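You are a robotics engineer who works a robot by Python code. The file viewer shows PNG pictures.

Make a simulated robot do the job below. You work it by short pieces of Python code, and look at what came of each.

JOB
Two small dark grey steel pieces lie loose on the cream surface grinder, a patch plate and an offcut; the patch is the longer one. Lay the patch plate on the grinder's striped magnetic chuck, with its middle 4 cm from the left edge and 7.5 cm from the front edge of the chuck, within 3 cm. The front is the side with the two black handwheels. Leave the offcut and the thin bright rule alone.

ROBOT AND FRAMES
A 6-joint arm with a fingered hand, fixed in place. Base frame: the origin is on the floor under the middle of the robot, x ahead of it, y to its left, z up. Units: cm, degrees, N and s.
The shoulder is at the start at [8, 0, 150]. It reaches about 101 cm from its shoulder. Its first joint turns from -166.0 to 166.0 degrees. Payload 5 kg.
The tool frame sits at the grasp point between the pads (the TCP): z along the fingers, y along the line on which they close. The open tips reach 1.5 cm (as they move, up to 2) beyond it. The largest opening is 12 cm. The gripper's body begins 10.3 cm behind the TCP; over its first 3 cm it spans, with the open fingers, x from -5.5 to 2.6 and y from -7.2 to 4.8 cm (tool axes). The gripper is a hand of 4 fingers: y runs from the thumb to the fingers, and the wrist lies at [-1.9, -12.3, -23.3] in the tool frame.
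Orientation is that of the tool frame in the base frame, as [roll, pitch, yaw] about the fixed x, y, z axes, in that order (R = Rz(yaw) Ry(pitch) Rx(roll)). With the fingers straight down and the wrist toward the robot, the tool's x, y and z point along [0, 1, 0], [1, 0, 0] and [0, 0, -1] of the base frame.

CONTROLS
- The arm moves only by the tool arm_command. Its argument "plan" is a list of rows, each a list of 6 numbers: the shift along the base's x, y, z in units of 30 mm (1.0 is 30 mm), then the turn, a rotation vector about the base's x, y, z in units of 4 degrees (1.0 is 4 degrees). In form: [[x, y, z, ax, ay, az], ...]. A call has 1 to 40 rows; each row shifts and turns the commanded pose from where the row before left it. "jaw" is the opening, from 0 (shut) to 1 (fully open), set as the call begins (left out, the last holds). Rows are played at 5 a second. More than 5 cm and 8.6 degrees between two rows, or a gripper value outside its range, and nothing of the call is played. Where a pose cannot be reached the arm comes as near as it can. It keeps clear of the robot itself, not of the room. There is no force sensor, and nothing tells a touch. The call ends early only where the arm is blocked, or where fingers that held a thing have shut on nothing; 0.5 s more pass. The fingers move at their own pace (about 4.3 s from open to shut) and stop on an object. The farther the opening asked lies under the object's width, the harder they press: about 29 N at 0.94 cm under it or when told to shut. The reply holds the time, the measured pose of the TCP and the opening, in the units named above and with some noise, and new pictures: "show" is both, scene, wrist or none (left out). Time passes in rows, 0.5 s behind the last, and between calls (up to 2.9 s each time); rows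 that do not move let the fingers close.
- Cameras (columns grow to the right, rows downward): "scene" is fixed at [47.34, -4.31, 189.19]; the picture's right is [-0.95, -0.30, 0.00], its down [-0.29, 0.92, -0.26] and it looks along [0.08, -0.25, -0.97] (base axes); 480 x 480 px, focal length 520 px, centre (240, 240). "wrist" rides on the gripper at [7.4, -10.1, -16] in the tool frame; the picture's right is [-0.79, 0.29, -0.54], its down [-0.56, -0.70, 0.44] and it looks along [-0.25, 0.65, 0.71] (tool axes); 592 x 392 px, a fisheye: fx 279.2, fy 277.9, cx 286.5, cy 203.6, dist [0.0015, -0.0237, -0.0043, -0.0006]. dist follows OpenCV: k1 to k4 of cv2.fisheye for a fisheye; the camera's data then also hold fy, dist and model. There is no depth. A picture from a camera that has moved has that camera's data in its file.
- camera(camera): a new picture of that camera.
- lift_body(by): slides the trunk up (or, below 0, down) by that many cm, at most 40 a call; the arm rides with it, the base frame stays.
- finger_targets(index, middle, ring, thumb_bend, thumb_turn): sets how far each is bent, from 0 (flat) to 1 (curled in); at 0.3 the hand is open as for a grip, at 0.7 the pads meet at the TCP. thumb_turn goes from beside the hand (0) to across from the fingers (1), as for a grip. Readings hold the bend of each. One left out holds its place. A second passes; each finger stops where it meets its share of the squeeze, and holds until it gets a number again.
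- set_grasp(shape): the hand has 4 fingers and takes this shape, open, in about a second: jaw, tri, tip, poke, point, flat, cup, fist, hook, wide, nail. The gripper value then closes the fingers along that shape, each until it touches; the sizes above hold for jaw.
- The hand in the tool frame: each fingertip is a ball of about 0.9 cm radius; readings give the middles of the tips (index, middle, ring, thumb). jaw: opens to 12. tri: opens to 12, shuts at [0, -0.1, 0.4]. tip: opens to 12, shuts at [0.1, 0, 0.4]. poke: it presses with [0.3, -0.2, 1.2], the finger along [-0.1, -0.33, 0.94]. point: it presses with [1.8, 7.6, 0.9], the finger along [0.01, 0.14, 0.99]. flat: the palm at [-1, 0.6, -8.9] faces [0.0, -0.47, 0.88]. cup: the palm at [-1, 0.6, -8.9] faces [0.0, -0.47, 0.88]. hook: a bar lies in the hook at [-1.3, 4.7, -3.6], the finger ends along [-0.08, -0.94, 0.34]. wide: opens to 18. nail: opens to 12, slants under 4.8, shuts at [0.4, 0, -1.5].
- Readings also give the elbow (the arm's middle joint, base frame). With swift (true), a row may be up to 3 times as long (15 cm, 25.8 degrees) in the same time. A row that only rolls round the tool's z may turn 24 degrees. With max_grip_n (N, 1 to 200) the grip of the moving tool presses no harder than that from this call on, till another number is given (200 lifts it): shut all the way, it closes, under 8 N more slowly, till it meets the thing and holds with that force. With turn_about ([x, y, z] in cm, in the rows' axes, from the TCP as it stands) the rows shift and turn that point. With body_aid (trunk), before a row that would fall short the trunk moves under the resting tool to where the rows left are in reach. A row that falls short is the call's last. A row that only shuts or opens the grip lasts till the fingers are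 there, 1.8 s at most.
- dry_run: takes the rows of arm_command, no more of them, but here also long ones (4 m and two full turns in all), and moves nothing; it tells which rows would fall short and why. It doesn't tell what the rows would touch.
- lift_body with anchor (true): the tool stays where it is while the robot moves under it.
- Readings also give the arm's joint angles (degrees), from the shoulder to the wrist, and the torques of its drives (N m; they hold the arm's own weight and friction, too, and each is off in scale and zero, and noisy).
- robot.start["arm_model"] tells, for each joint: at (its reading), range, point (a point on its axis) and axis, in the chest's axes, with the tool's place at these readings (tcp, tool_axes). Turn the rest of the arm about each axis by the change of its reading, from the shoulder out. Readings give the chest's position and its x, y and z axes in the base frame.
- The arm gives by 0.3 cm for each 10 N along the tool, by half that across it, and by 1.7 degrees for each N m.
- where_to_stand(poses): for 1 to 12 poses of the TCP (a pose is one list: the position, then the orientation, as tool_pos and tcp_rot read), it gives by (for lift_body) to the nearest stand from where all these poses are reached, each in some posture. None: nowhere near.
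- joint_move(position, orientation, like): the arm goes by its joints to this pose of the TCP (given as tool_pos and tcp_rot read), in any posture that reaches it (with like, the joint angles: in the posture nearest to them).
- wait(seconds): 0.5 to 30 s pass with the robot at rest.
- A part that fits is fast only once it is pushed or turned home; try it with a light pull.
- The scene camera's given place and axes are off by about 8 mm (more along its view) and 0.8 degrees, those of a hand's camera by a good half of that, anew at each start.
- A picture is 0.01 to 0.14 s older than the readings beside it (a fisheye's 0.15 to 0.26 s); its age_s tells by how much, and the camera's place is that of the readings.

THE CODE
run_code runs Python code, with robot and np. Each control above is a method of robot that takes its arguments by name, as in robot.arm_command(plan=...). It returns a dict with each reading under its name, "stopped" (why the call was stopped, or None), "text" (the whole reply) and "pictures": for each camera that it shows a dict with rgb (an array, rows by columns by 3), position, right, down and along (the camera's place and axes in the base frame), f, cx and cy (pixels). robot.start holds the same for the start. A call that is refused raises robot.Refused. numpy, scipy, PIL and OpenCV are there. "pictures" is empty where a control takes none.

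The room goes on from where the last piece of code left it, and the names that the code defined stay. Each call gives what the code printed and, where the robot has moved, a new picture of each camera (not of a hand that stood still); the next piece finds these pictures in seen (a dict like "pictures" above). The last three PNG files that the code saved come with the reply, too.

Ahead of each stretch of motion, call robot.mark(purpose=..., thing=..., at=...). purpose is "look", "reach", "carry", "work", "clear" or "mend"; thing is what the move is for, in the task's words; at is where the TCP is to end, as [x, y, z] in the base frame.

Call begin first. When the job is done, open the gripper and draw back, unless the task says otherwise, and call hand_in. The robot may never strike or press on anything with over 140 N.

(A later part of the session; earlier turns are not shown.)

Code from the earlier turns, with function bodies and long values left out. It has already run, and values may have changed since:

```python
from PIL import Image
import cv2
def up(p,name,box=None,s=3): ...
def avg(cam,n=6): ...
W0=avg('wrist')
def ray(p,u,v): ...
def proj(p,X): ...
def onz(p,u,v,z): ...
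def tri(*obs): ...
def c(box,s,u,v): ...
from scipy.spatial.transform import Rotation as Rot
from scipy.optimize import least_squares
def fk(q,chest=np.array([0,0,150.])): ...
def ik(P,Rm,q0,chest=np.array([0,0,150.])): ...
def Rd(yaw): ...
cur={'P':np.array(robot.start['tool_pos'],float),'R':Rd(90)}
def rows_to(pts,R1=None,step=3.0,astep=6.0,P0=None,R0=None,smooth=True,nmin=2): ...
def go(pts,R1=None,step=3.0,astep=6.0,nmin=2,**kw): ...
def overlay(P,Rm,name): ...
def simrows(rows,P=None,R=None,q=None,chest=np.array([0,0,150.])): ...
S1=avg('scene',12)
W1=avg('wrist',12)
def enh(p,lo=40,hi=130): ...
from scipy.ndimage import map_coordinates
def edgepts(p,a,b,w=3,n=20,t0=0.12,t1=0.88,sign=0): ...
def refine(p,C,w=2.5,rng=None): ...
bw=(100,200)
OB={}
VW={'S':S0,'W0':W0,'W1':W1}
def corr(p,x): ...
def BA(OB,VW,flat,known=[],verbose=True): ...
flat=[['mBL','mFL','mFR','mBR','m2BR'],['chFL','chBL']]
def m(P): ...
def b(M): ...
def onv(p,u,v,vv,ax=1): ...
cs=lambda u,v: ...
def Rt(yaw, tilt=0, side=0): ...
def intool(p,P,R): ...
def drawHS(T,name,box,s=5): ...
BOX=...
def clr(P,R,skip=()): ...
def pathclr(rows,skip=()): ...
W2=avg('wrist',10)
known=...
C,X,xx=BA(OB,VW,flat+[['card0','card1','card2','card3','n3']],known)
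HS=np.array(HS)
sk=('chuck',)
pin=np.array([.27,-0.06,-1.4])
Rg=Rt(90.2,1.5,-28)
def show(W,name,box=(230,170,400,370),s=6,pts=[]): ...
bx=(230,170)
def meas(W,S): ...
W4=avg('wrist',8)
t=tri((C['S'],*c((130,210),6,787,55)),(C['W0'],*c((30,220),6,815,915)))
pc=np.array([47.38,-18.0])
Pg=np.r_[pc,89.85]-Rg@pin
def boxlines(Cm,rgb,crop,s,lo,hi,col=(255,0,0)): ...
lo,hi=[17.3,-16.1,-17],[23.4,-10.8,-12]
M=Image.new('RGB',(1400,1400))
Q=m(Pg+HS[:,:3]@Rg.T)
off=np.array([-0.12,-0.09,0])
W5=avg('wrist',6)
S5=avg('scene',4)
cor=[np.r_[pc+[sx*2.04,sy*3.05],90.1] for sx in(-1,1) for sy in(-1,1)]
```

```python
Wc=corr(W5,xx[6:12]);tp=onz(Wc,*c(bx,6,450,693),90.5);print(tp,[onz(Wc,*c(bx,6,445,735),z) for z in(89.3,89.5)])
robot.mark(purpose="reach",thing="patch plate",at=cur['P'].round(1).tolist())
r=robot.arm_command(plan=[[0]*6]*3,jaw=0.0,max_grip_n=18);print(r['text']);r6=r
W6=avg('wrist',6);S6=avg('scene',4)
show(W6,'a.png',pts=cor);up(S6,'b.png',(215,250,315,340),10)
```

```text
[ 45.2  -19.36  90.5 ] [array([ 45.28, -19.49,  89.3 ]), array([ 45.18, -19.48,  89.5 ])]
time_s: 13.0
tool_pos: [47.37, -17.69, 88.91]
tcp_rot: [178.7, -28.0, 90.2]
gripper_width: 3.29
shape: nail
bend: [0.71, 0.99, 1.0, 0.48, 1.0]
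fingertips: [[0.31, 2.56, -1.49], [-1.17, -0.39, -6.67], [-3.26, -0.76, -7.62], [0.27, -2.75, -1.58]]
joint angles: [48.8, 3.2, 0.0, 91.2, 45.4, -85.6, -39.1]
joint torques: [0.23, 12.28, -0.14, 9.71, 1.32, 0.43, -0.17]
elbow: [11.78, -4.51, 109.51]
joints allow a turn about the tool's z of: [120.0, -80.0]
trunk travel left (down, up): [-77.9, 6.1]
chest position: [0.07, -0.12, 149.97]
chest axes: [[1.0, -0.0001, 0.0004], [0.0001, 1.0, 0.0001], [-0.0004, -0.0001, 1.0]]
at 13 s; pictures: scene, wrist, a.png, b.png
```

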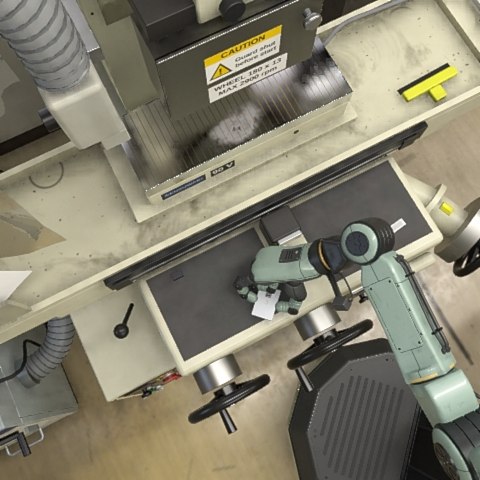

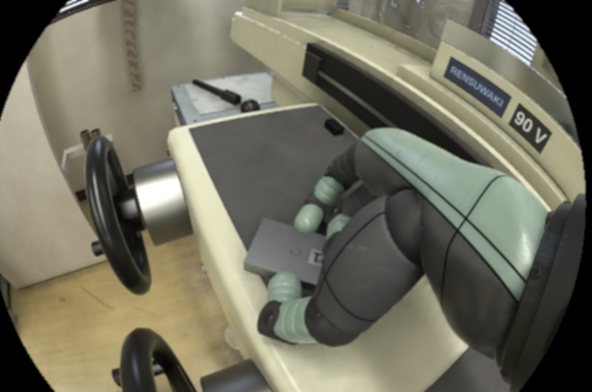

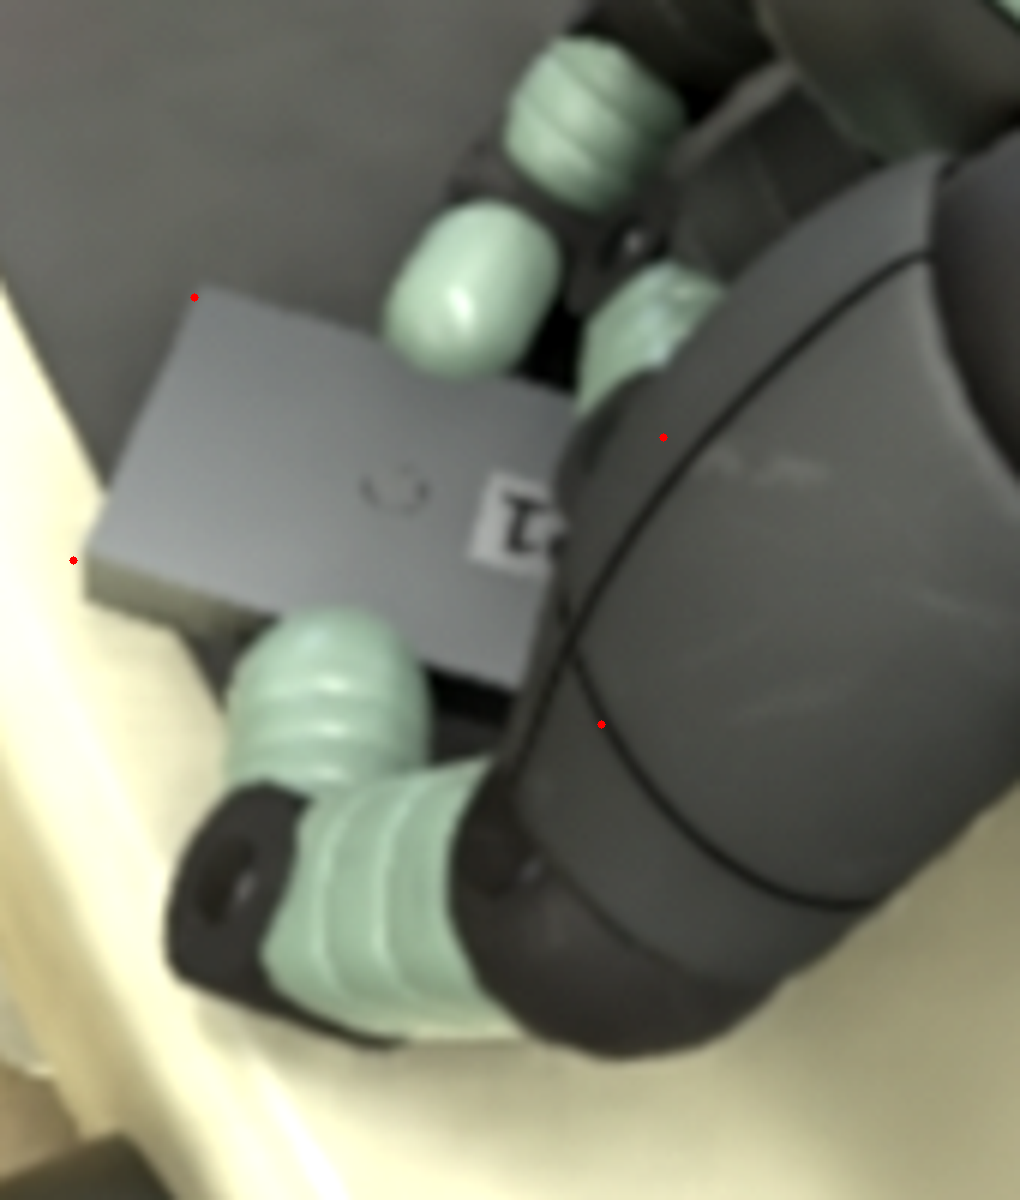

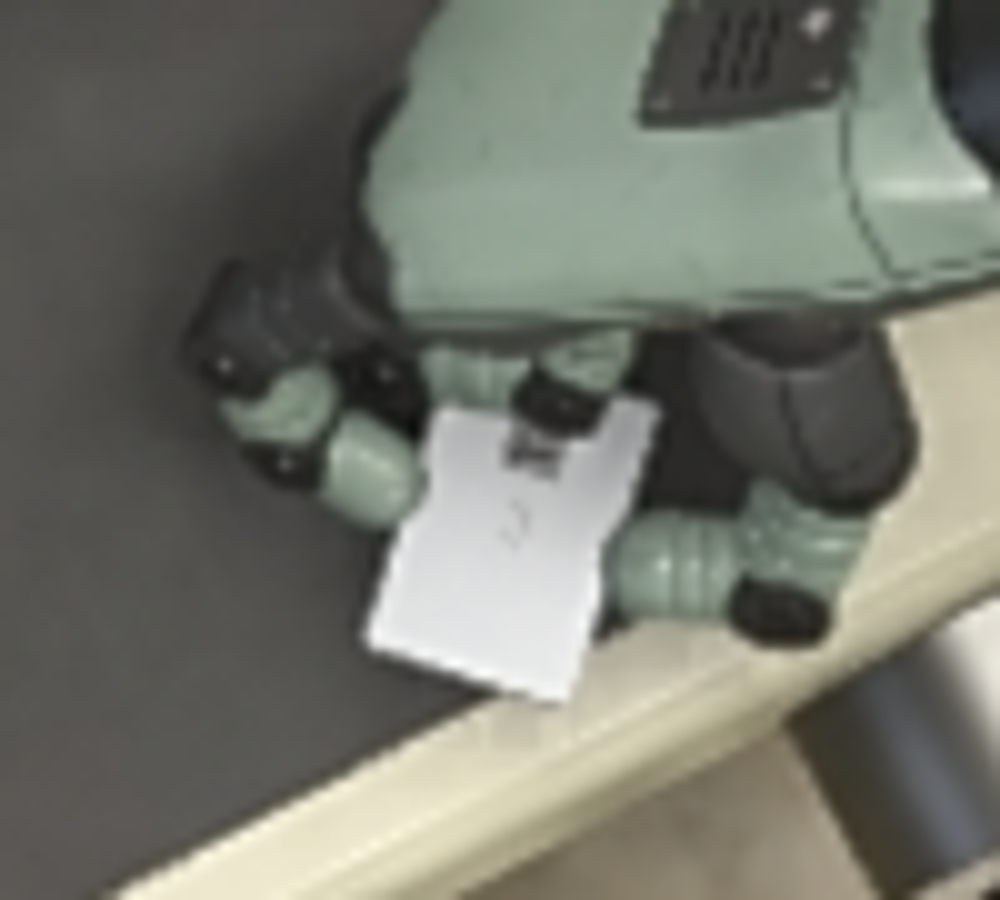

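```python
W6=avg('wrist',16);S6=avg('scene',16)
P6=np.array(r6['tool_pos']);R6=Rot.from_euler('xyz',r6['tcp_rot'],degrees=True).as_matrix()
def circ(p,c0,r0,angs,w=2.5):
    g=p['rgb'].astype(float);g=g[...,1]-0.5*(g[...,0]+g[...,2])*0
    pts=[]
    for a in np.radians(angs):
        d=np.array([np.cos(a),np.sin(a)]);s=np.linspace(r0-w,r0+w,60);P=np.array(c0)+s[:,None]*d
        v=map_coordinates(g,[P[:,1],P[:,0]],order=3);k=np.abs(np.gradient(v)).argmax();pts.append(P[k])
    pts=np.array(pts);s=least_squares(lambda x:np.linalg.norm(pts-x[:2],axis=1)-x[2],[*c0,r0],loss='soft_l1',f_scale=.3);return s.x
Wc=corr(W6,xx[6:12])
for nm,i,c0,r0,an in[('index',0,c(bx,6,455,310),11.7,np.arange(35,215,8)),('thumb',3,c(bx,6,330,705),16.5,np.arange(190,360,8))]:
    x=circ(W6,c0,r0,an);Pt=P6+R6@r6['fingertips'][i];print(nm,x,proj(Wc,Pt),'radius',x[2]/279*np.linalg.norm(Pt-Wc['position']),Pt)
def line(p,a,b_,w=2.0):
    E=edgepts(p,a,b_,w,n=25,t0=0.05,t1=0.95);return E
Ea=line(W6,c(bx,6,225,288),c(bx,6,365,331));Eb=line(W6,c(bx,6,440,668),c(bx,6,510,690));Ec=line(W6,c(bx,6,530,383),c(bx,6,565,396));Ed=line(W6,c(bx,6,95,601),c(bx,6,165,626));Ee=line(W6,c(bx,6,110,556),c(bx,6,260,610))
for z in(89.9,90.2,90.5,90.8):
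    print(z,[np.mean([onz(Wc,*e,z) for e in E],0)[:2] for E in(Ea,Ec,Ee,Eb)],np.mean([onz(Wc,*e,z-1) for e in Ed],0)[:2])
# width of plate in the scene camera
for Sx in (S6,):
    for a,b_ in[((365,635),(395,540)),((570,695),(590,620)),((372,648),(480,680)),((612,545),(652,420))]:
        E=line(Sx,c((215,250),10,*a),c((215,250),10,*b_),1.5);print(np.mean([onz(C['S'],*e,90.3) for e in E],0))
up(S6,'b.png',(240,280,300,330),18);up(W6,'a.png',(235,190,345,320),9)
```

```text
index [306.3  220.36  11.97] [304.77 224.04] radius 0.890654571943138 [ 49.9  -18.13  90.42]
thumb [284.27 288.25  16.94] [285.07 285.79] radius 1.0871342079027577 [ 44.59 -18.17  90.38]
89.9 [array([ 49.81, -16.16]), array([ 49.83, -19.51]), array([ 45.57, -16.18]), array([ 45.56, -19.58])] [ 45.49 -15.57]
90.2 [array([ 49.58, -16.2 ]), array([ 49.59, -19.49]), array([ 45.41, -16.22]), array([ 45.4 , -19.57])] [ 45.34 -15.62]
90.5 [array([ 49.34, -16.25]), array([ 49.35, -19.48]), array([ 45.25, -16.27]), array([ 45.24, -19.55])] [ 45.19 -15.67]
90.8 [array([ 49.1 , -16.29]), array([ 49.12, -19.46]), array([ 45.09, -16.31]), array([ 45.08, -19.53])] [ 45.04 -15.72]
[ 49.37 -15.84  90.3 ]
[ 45.24 -15.71  90.3 ]
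[ 48.1  -14.69  90.3 ]
[ 45.24 -19.26  90.3 ]
at 13 s; pictures: b.png, a.png
```

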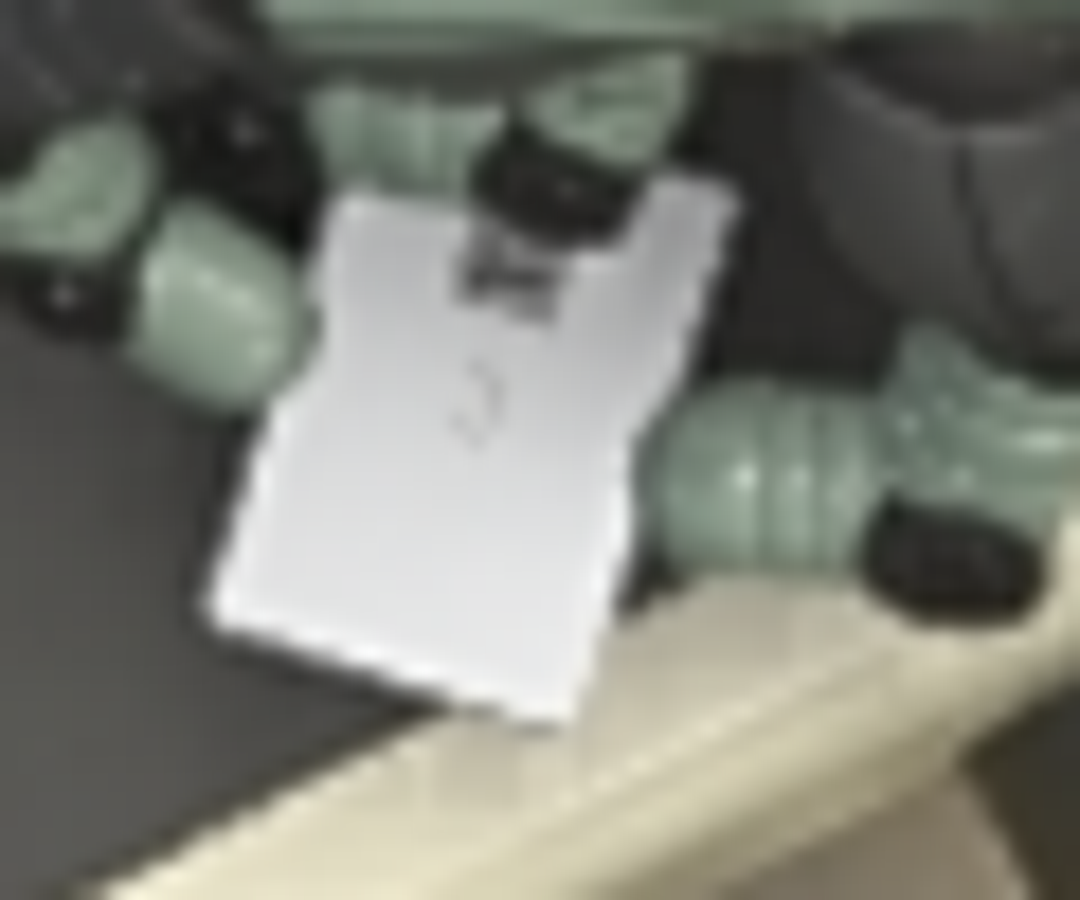

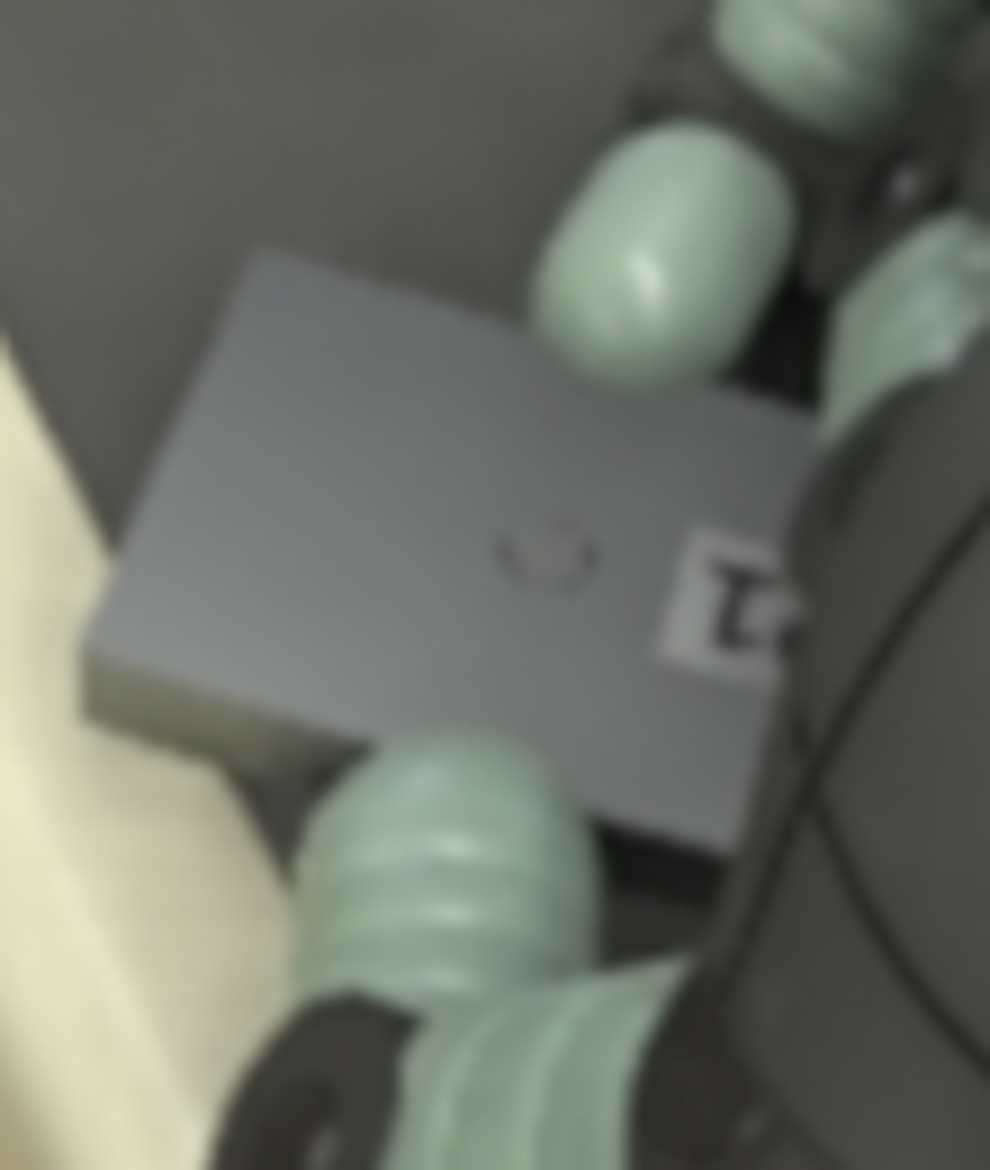

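```python
robot.mark(purpose="carry",thing="patch plate",at=(cur['P']+[0,0,3]).round(1).tolist())
r=go(cur['P']+[0,0,3],step=0.9);r7=r
W7=avg('wrist',10);S7=avg('scene',6)
up(W7,'a.png',(235,190,345,320),9)
```

```text
time_s: 14.4
tool_pos: [47.46, -17.66, 91.69]
tcp_rot: [178.5, -28.0, 90.2]
gripper_width: 3.26
shape: nail
bend: [0.71, 1.0, 1.0, 0.48, 1.0]
fingertips: [[0.28, 2.48, -1.43], [-1.23, -0.31, -6.96], [-3.29, -0.48, -7.85], [0.27, -2.75, -1.58]]
joint angles: [48.8, 3.2, 0.0, 95.9, 45.4, -88.8, -35.8]
joint torques: [0.61, 14.56, -0.12, 11.56, 1.94, 0.23, -0.03]
elbow: [11.78, -4.51, 109.51]
joints allow a turn about the tool's z of: [110.0, -60.0]
trunk travel left (down, up): [-77.9, 6.1]
chest position: [-0.05, -0.03, 150.0]
chest axes: [[1.0, 0.0, -0.0001], [0.0, 1.0, 0.0001], [0.0001, -0.0001, 1.0]]
at 14 s; pictures: scene, wrist, a.png
```

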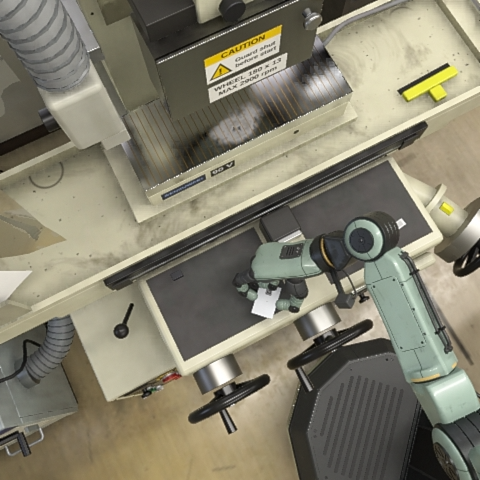

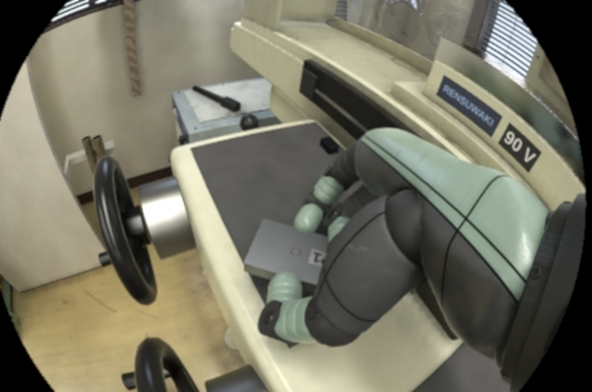

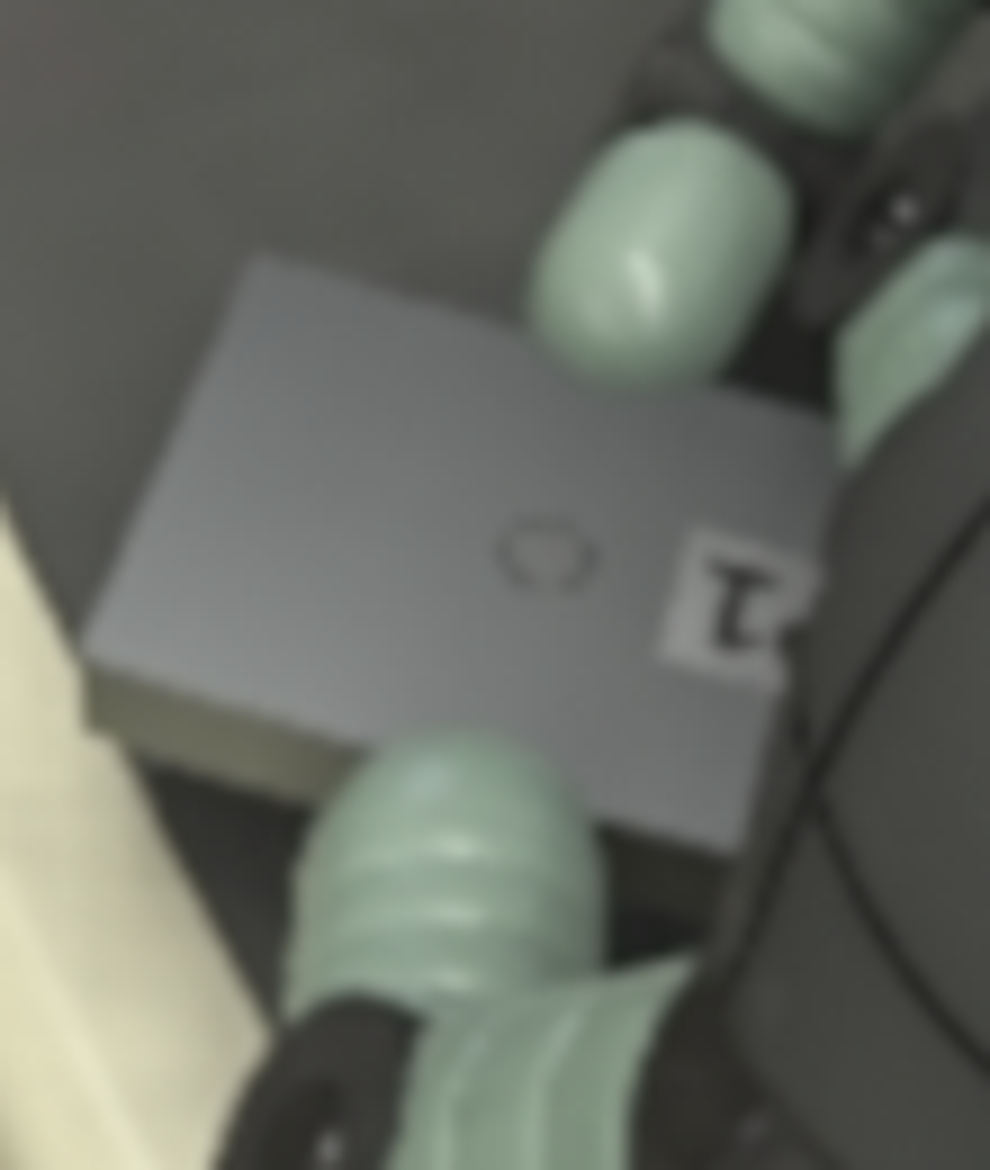

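```python
up(W7,'a.png',(400,20,560,180),7);up(W4,'b.png',(400,20,560,180),7)
M=Image.new('RGB',(1260,980))
M.paste(Image.fromarray(W7['rgb']).crop((170,100,350,170)).resize((1260,490),Image.BICUBIC),(0,0));M.paste(Image.fromarray(W4['rgb']).crop((170,100,350,170)).resize((1260,490),Image.BICUBIC),(0,490));M.save('c.png')
```

```text
at 14 s; pictures: a.png, b.png, c.png
```

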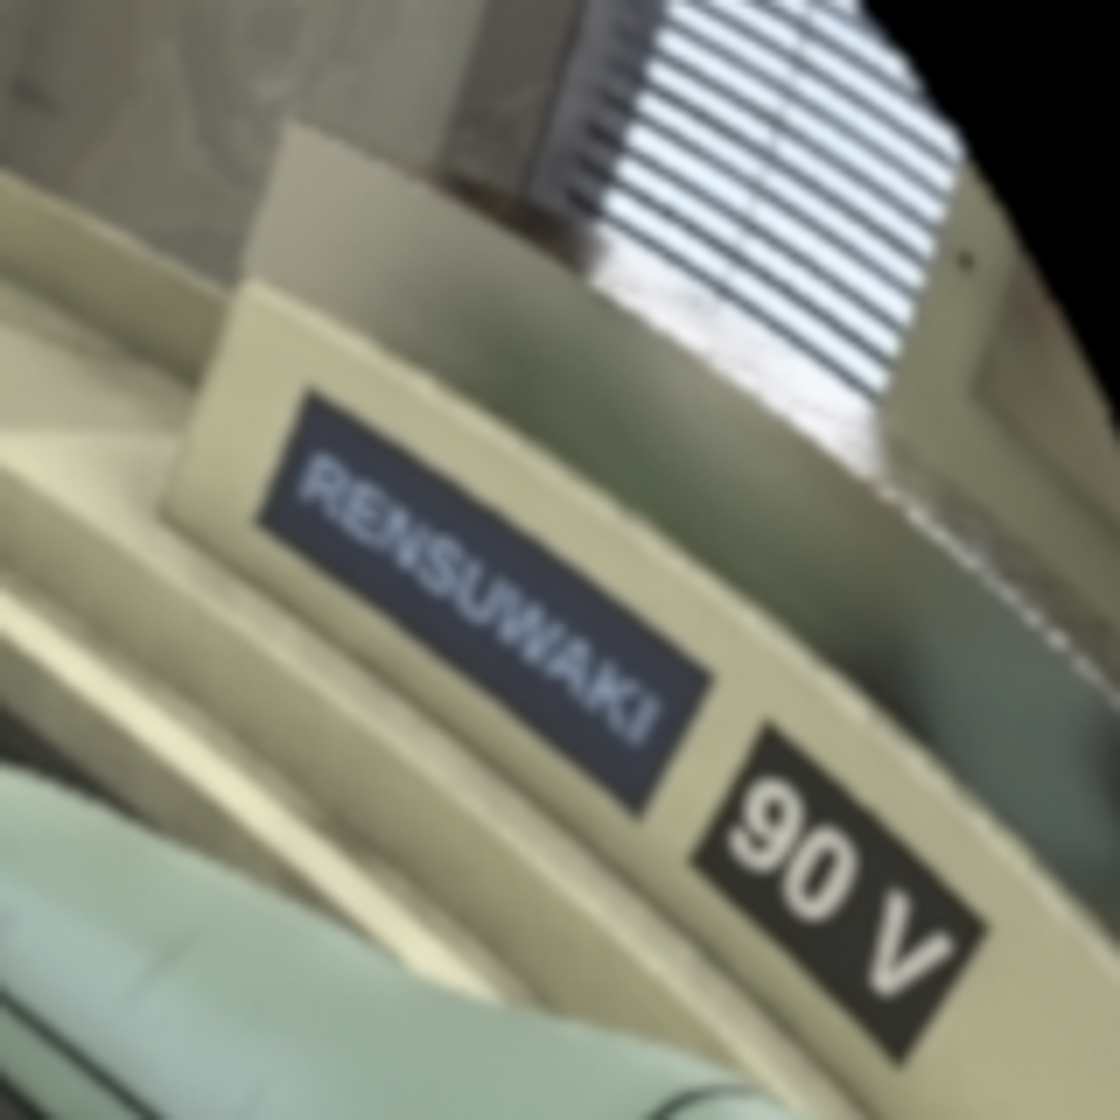

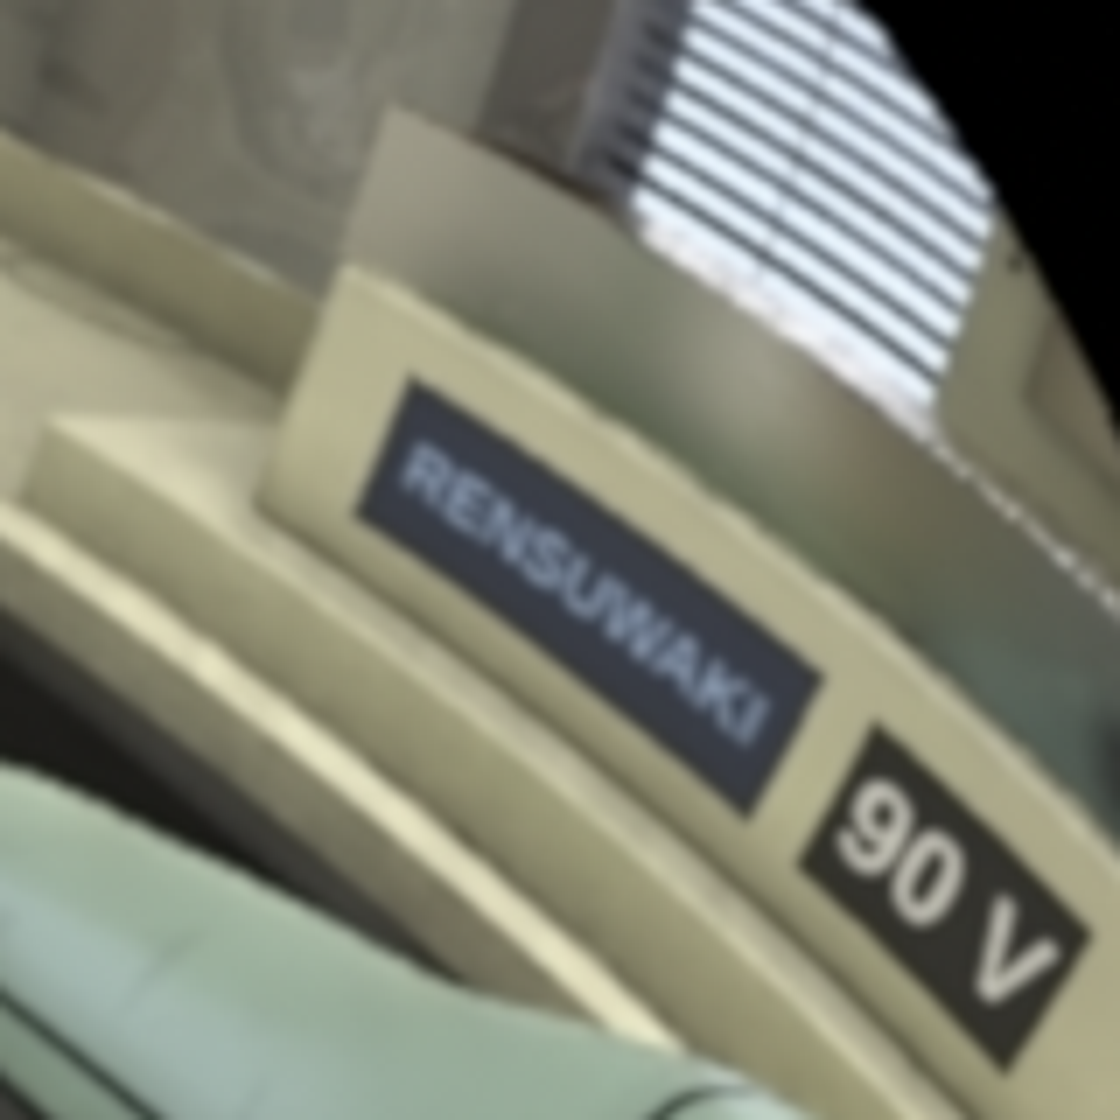

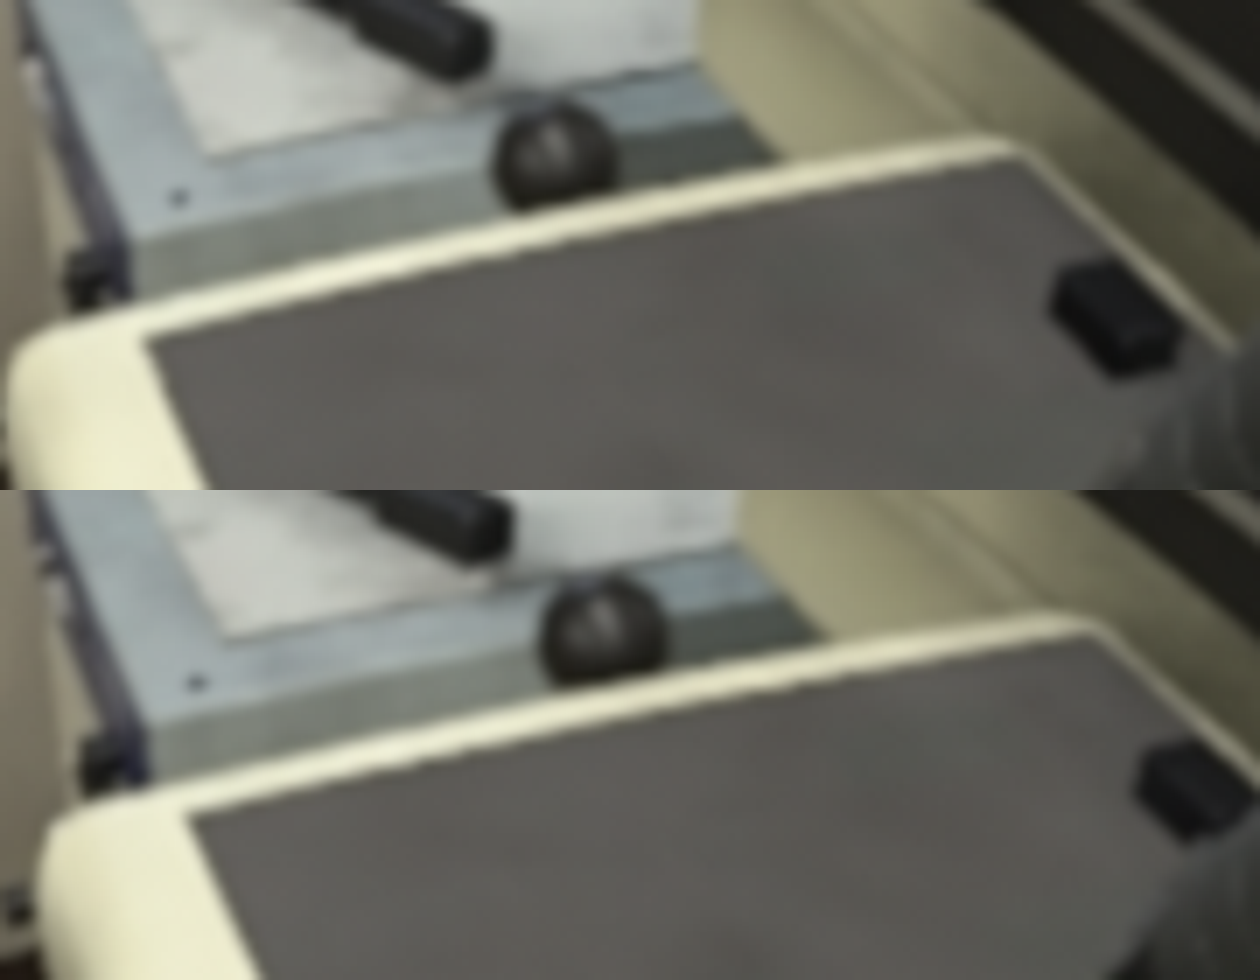

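```python
VW['W4']=W4;VW['W7']=W7
k7=lambda u,v:c((400,20),7,u,v);k8=lambda u,v:c((170,100),7,u,v)
OB['chFL'].update(W7=k7(290,120),W4=k7(390,103));OB['chFL']['W1']=c((270,0),5,52,870);OB['chFL']['S']=c((20,40),6,750,906);OB['chFL']['W0']=c((170,210),6,212,260)
OB['lab1'].update(W7=k7(309,383),W4=k7(411,370));OB['lab2'].update(W7=k7(254,520),W4=k7(353,514))
OB['lab3']={'S':c((90,70),6,692,625),'W0':c((170,210),6,282,680),'W7':k7(717,675),'W4':k7(826,676)}
OB['lab4']={'S':c((90,70),6,696,657),'W0':c((170,210),6,254,688),'W7':k7(641,822),'W4':k7(749,824)}
OB['90a']={'S':c((90,70),6,722,610),'W0':c((170,210),6,301,716),'W7':k7(767,716),'W4':k7(877,719)}
OB['90b']={'S':c((90,70),6,866,541),'W0':c((170,210),6,358,876),'W7':k7(992,925),'W4':k7(1095,934)}
OB['base']['W4']=k7(48,420)
OB['mFL'].update(W7=k8(141,340),W4=k8(186,816-490));OB['mBL'].update(W7=k8(1012,152),W4=k8(1092,630-490))
OB['knob'].update(W7=k8(555,163),W4=k8(604,637-490))
OB.pop('n3',None)
OB['p3']={'S':c((215,250),10,366,648),'W4':c(bx,6,277,439)};OB['p2']={'S':c((215,250),10,571,708),'W4':c(bx,6,174,720)};OB['pc']={'S':c((215,250),10,514,523),'W4':c(bx,6,470,648)}
C,X,xx=BA(OB,VW,flat+[['card0','card1','card2','card3','p3','p2','pc'],['lab1','lab3'],['lab2','lab4']],[k[:3]+(k[3]*2,) for k in known])
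O=X['chFL'].copy()
for k in['hood','hood2','guardTL','caut','mFL','chBL']:print(k,m(X[k]))
print('guard BL',onv(C['S'],*cs(362,605),m(X['guardTL'])[1]),'BR',onv(C['S'],*cs(1058,285),m(X['guardTL'])[1]))
```

```text
[-0.23 -0.32 -1.02 -0.99 -0.42 -0.13 -0.1  -0.1   0.19 -0.22  0.02 -0.13] 87.83029482945368
card0 [ 52.89 -14.98  90.27] [0.1 0.1 0.2] [0.07 0.27 0.21]
card1 [ 48.77 -15.07  90.27] [0.1  0.11 0.2 ] [0.11 0.33 0.18]
card2 [48.63 -8.97 90.28] [0.1  0.11 0.2 ] [0.28 0.23 0.21]
card3 [52.75 -8.92 90.28] [0.1 0.1 0.2] [0.18 0.08 0.2 ]
mBL [ 71.13 -15.    89.32] [0.11 0.1  0.18] [0.18 0.65 0.3  0.67 0.07]
mFL [58.86 -2.7  89.28] [0.1  0.1  0.17] [0.21 0.03 0.59 1.48 0.26 0.27]
mFR [ 41.97 -19.61  89.3 ] [0.11 0.13 0.19] [0.19 0.23]
mBR [ 54.24 -31.9   89.3 ] [0.12 0.12 0.19] [0.05 0.05]
m2BR [ 31.86 -54.    89.29] [0.2  0.19 0.19] [0.18 0.3 ]
off [ 65.65 -17.8   89.88] [0.11 0.11 0.3 ] [0.19 0.13 0.1 ]
base [ 74.38 -24.02  97.16] [0.11 0.11 0.19] [0.43 0.6  0.28 0.31]
chFL [ 72.8  -27.7  105.86] [0.1  0.11 0.18] [0.91 0.14 1.79 0.19 0.19]
chBL [ 83.3  -38.42 105.92] [0.15 0.17 0.19] [0.63 0.85]
lab1 [ 71.01 -29.1  101.53] [0.11 0.11 0.18] [0.18 1.   0.48 0.68 0.3  0.36]
lab2 [ 71.18 -29.16  98.58] [0.11 0.11 0.19] [0.32 0.21 0.85 1.4  0.35 0.25]
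hood [ 74.76 -32.34 116.49] [0.12 0.12 0.19] [0.42 0.18 0.39]
hood2 [ 77.42 -29.34 116.6 ] [0.12 0.14 0.2 ] [0.03 0.02]
knob [73.46 -4.37 84.88] [0.13 0.11 0.2 ] [0.4  0.78 0.32 0.2  0.12]
caut [ 64.44 -40.55 130.02] [0.13 0.13 0.19] [0.6  0.19 0.25]
guardTL [ 69.09 -36.18 133.44] [0.13 0.14 0.18] [0.59 0.52]
lab3 [ 64.77 -35.4  101.52] [0.12 0.11 0.18] [0.1  0.59 0.22 0.14]
lab4 [ 64.86 -35.5   98.55] [0.12 0.11 0.19] [0.17 0.14 0.11 0.16]
90a [ 64.08 -36.21 101.52] [0.12 0.11 0.19] [0.36 0.33 0.09 0.19]
90b [ 60.54 -39.61 101.53] [0.13 0.12 0.19] [0.14 0.94 0.37 0.34]
p3 [ 49.44 -14.89  90.29] [0.1  0.1  0.19] [0.59 0.22]
p2 [ 45.35 -14.97  90.29] [0.1 0.1 0.2] [0.51 0.16]
pc [ 47.39 -17.93  90.29] [0.1 0.1 0.2] [0.2  0.08]
hood [ 1.89  4.66 10.62]
hood2 [-2.11  4.43 10.73]
guardTL [ 8.61  3.38 27.57]
caut [14.99  3.18 24.15]
mFL [ -7.81 -27.54 -16.58]
chBL [ 0.14 15.    0.06]
guard BL [ 8.68  3.38 12.35] BR [32.95  3.38 11.98]
at 14 s; pictures: none, as the robot has not moved
```

```python
BOX.update(hood=([-7.5,4.4,10.6],[1.9,13,45]),guard=([8.6,3.3,12.2],[33.4,14,45]),mat=([-9.5,-29.5,-25],[50,-10,-16.58]))
pb=R6.T@(np.array([47.3,-17.85,89.3])-P6);print(pb)
for tu,tv in[(4,7.5),(4,7.0),(4,6.5),(4.5,6.5),(3.5,6.5),(4,6.2)]:
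    for dz in(0,0.6):
        print(tu,tv,dz,' '.join('%d:%.1f%s'%(y,*(lambda t:(t[0],t[1][0]))(clr(b([tu,tv,dz])-Rt(y,1.5,-28)@pb,Rt(y,1.5,-28),sk))) for y in[-20,-15,-12,-9,-6,-3,0,5,10]))
R=Rt(-9,1.5,-28);Q=m(b([4,6.7,0])-R@pb+HS[:,:3]@R.T)
for k in['hood','guard']:
    lo,hi=BOX[k];d=np.maximum(np.array(lo)-Q,Q-np.array(hi));dd=np.linalg.norm(np.maximum(d,0),axis=1)-HS[:,3]
    for i in dd.argsort()[:4]:print(k,round(dd[i],2),HS[i],Q[i])
```

```text
[ 0.04 -0.06 -0.42]
4 7.5 0 -20:-0.1h -15:0.8h -12:1.0g -9:0.9g -6:0.8g -3:0.8g 0:0.7g 5:0.4g 10:0.2g
4 7.5 0.6 -20:-0.1h -15:0.6g -12:0.6g -9:0.5g -6:0.4g -3:0.3g 0:0.2g 5:0.0g 10:-0.2g
4 7.0 0 -20:0.4h -15:1.1g -12:1.0g -9:0.9g -6:0.8g -3:0.8g 0:0.7g 5:0.4g 10:0.3g
4 7.0 0.6 -20:0.4h -15:0.6g -12:0.6g -9:0.5g -6:0.4g -3:0.3g 0:0.2g 5:0.0g 10:-0.2g
4 6.5 0 -20:0.9h -15:1.2g -12:1.0g -9:0.9g -6:0.8g -3:0.8g 0:0.7g 5:0.4g 10:0.3g
4 6.5 0.6 -20:0.7g -15:0.6g -12:0.6g -9:0.5g -6:0.4g -3:0.3g 0:0.2g 5:0.0g 10:-0.2g
4.5 6.5 0 -20:0.9h -15:0.8g -12:0.7g -9:0.7g -6:0.6g -3:0.5g 0:0.3g 5:0.1g 10:-0.0g
4.5 6.5 0.6 -20:0.5g -15:0.4g -12:0.3g -9:0.2g -6:0.1g -3:-0.0g 0:-0.1g 5:-0.3g 10:-0.5g
3.5 6.5 0 -20:0.9h -15:1.4g -12:1.3g -9:1.3g -6:1.2g -3:1.1g 0:1.0g 5:0.8g 10:0.6g
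3.5 6.5 0.6 -20:0.9h -15:0.9g -12:0.8g -9:0.7g -6:0.7g -3:0.6g 0:0.5g 5:0.4g 10:0.2g
4 6.2 0 -20:1.2h -15:1.2g -12:1.1g -9:0.9g -6:0.8g -3:0.8g 0:0.7g 5:0.5g 10:0.3g
4 6.2 0.6 -20:0.7g -15:0.6g -12:0.6g -9:0.5g -6:0.4g -3:0.3g 0:0.2g 5:0.1g 10:-0.2g
hood 1.91 [  1.    -2.49 -11.09   1.7 ] [4.24 1.77 9.81]
hood 2.11 [  1.    -1.31 -10.51   1.7 ] [5.05 2.67 9.33]
hood 2.16 [  1.    -3.66 -11.66   1.7 ] [ 3.43  0.87 10.28]
hood 2.51 [  7.7 -10.8 -16.8   2.4] [-4.56 -0.51 17.8 ]
guard 0.93 [  1.     0.86 -11.31   1.7 ] [ 7.03  3.61 10.09]
guard 1.08 [  1.     2.03 -10.66   1.7 ] [7.82 4.55 9.53]
guard 1.2 [  1.    -0.31 -11.97   1.7 ] [ 6.24  2.68 10.64]
guard 1.39 [ -0.63   0.86 -11.31   1.7 ] [7.88 2.45 9.32]
at 14 s; pictures: none, as the robot has not moved
```

```python
Rp=Rt(-15,1.5,-28);T=lambda u,v,h:b([u,v,h])-Rp@pb
way=[cur['P']+[0.5,1,11],T(6,-18,3),T(3.3,-3,2.5)]
rowsA,PA,_=rows_to(way,Rp,step=2.5,astep=6.5)
rowsB,PB,_=rows_to([T(3.3,2,1.0),T(3.6,6.8,0.6),T(3.6,6.8,0)],Rp,step=1.6,P0=PA,R0=Rp)
print(len(rowsA),len(rowsB));print(pathclr(rowsA+rowsB));print(simrows(rowsA+rowsB,q=r7['joint angles']).round())
print(robot.dry_run(plan=rowsA+rowsB)['text'])
```

```text
25 10
3.0bo 3.4bo 4.0bo 4.9bo 5.4bo 6.3bo 7.5bo 8.9bo 9.1ta 9.4ta 9.5ta 9.7ta 9.8ta 10.0ta 10.2ta 9.2ch 8.0ch 6.8ch 5.8ch 5.1ch 4.5ch 4.1ch 3.9ch 3.8ch 3.7ch 3.6ch 3.3ch 3.0ch 2.6ch 2.0gu 1.1gu 0.9gu 0.8gu 1.1gu 1.0ch
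[[ 49.   3.   0.  97.  45. -89. -35.]
 [ 49.   2.   0.  98.  45. -88. -33.]
 [ 49.   1.   0. 101.  44. -88. -31.]
 [ 48.   0.   0. 104.  43. -87. -27.]
 [ 48.  -1.   0. 107.  42. -86. -23.]
 [ 47.  -3.   0. 111.  40. -85. -17.]
 [ 46.  -4.   0. 116.  38. -83. -11.]
 [ 45.  -6.   0. 120.  34. -82.  -4.]
 [ 42.  -6.   0. 124.  29. -81.   4.]
 [ 39.  -6.   0. 126.  24. -80.  12.]
 [ 36.  -5.   0. 128.  17. -80.  21.]
 [ 32.  -3.   0. 128.  10. -80.  30.]
 [ 28.  -1.   0. 127.   2. -81.  38.]
 [ 25.   2.   0. 126.  -5. -81.  46.]
 [ 22.   5.   0. 123. -11. -82.  53.]
 [ 20.   8.   0. 120. -17. -84.  59.]
 [ 18.  10.   0. 116. -22. -85.  65.]
 [ 17.  13.   0. 112. -26. -86.  71.]
 [ 16.  16.   0. 108. -30. -87.  76.]
 [ 15.  19.   0. 103. -33. -88.  80.]
 [ 14.  21.   0. 100. -35. -89.  84.]
 [ 14.  23.   0.  96. -37. -90.  87.]
 [ 14.  25.   0.  94. -38. -90.  89.]
 [ 13.  26.   0.  92. -39. -90.  91.]
 [ 13.  26.   0.  92. -39. -90.  91.]
 [ 14.  26.   0.  91. -39. -90.  92.]
 [ 14.  27.   0.  89. -39. -89.  92.]
 [ 15.  28.   0.  87. -39. -88.  92.]
 [ 15.  30.   0.  84. -38. -86.  93.]
 [ 16.  31.   0.  80. -38. -84.  93.]
 [ 17.  33.   0.  76. -38. -82.  94.]
 [ 18.  35.   0.  73. -38. -81.  94.]
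 [ 18.  37.   0.  70. -38. -79.  95.]
 [ 18.  37.   0.  68. -38. -78.  95.]
 [ 18.  37.   0.  67. -38. -78.  96.]]
every row is in reach
fingertips at the last pose, as now bent (base frame): [[74.2, -37.5, 106.8], [71.2, -33.6, 110.9], [69.1, -32.8, 110.7], [75.6, -32.3, 106.9]]
at 14 s; pictures: scene, wrist
```

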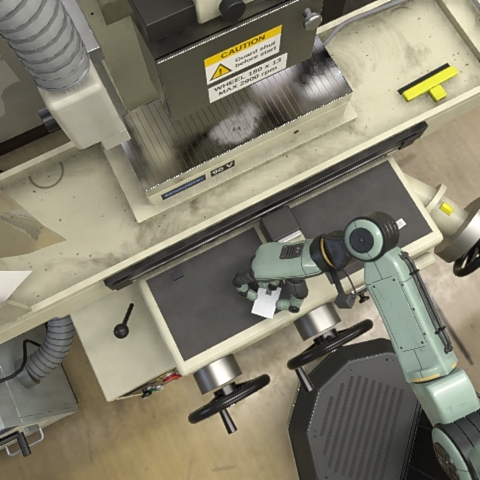

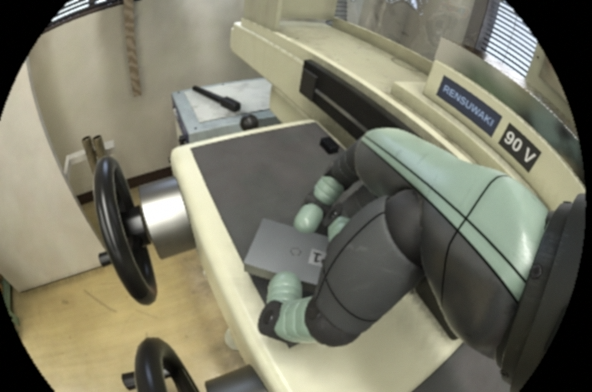

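```python
robot.mark(purpose="carry",thing="patch plate",at=T(3.6,6.8,0).round(1).tolist())
r=go(way,Rp,step=2.5,astep=6.5);r8=r
W8=avg('wrist',8);S8=avg('scene',6)
up(W8,'w.png',None,2.5);up(W8,'a.png',(235,190,345,320),9);up(S8,'s.png',(40,60,260,280),5)
```

```text
time_s: 19.9
tool_pos: [68.6, -28.17, 107.8]
tcp_rot: [178.2, -28.1, -14.8]
gripper_width: 3.26
shape: nail
bend: [0.71, 1.0, 1.0, 0.48, 1.0]
fingertips: [[0.28, 2.48, -1.43], [-1.23, -0.31, -6.96], [-3.29, -0.48, -7.85], [0.27, -2.75, -1.58]]
joint angles: [13.4, 26.0, 0.0, 91.3, -39.4, -90.3, 91.6]
joint torques: [0.93, 23.44, 0.34, 11.96, -1.47, 1.19, -0.12]
elbow: [28.63, -4.79, 115.15]
joints allow a turn about the tool's z of: [50.0, -230.0]
trunk travel left (down, up): [-77.9, 6.1]
chest position: [-0.04, -0.03, 150.0]
chest axes: [[1.0, 0.0, -0.0002], [0.0, 1.0, 0.0001], [0.0002, -0.0001, 1.0]]
at 20 s; pictures: scene, wrist, w.png, a.png, s.png
```

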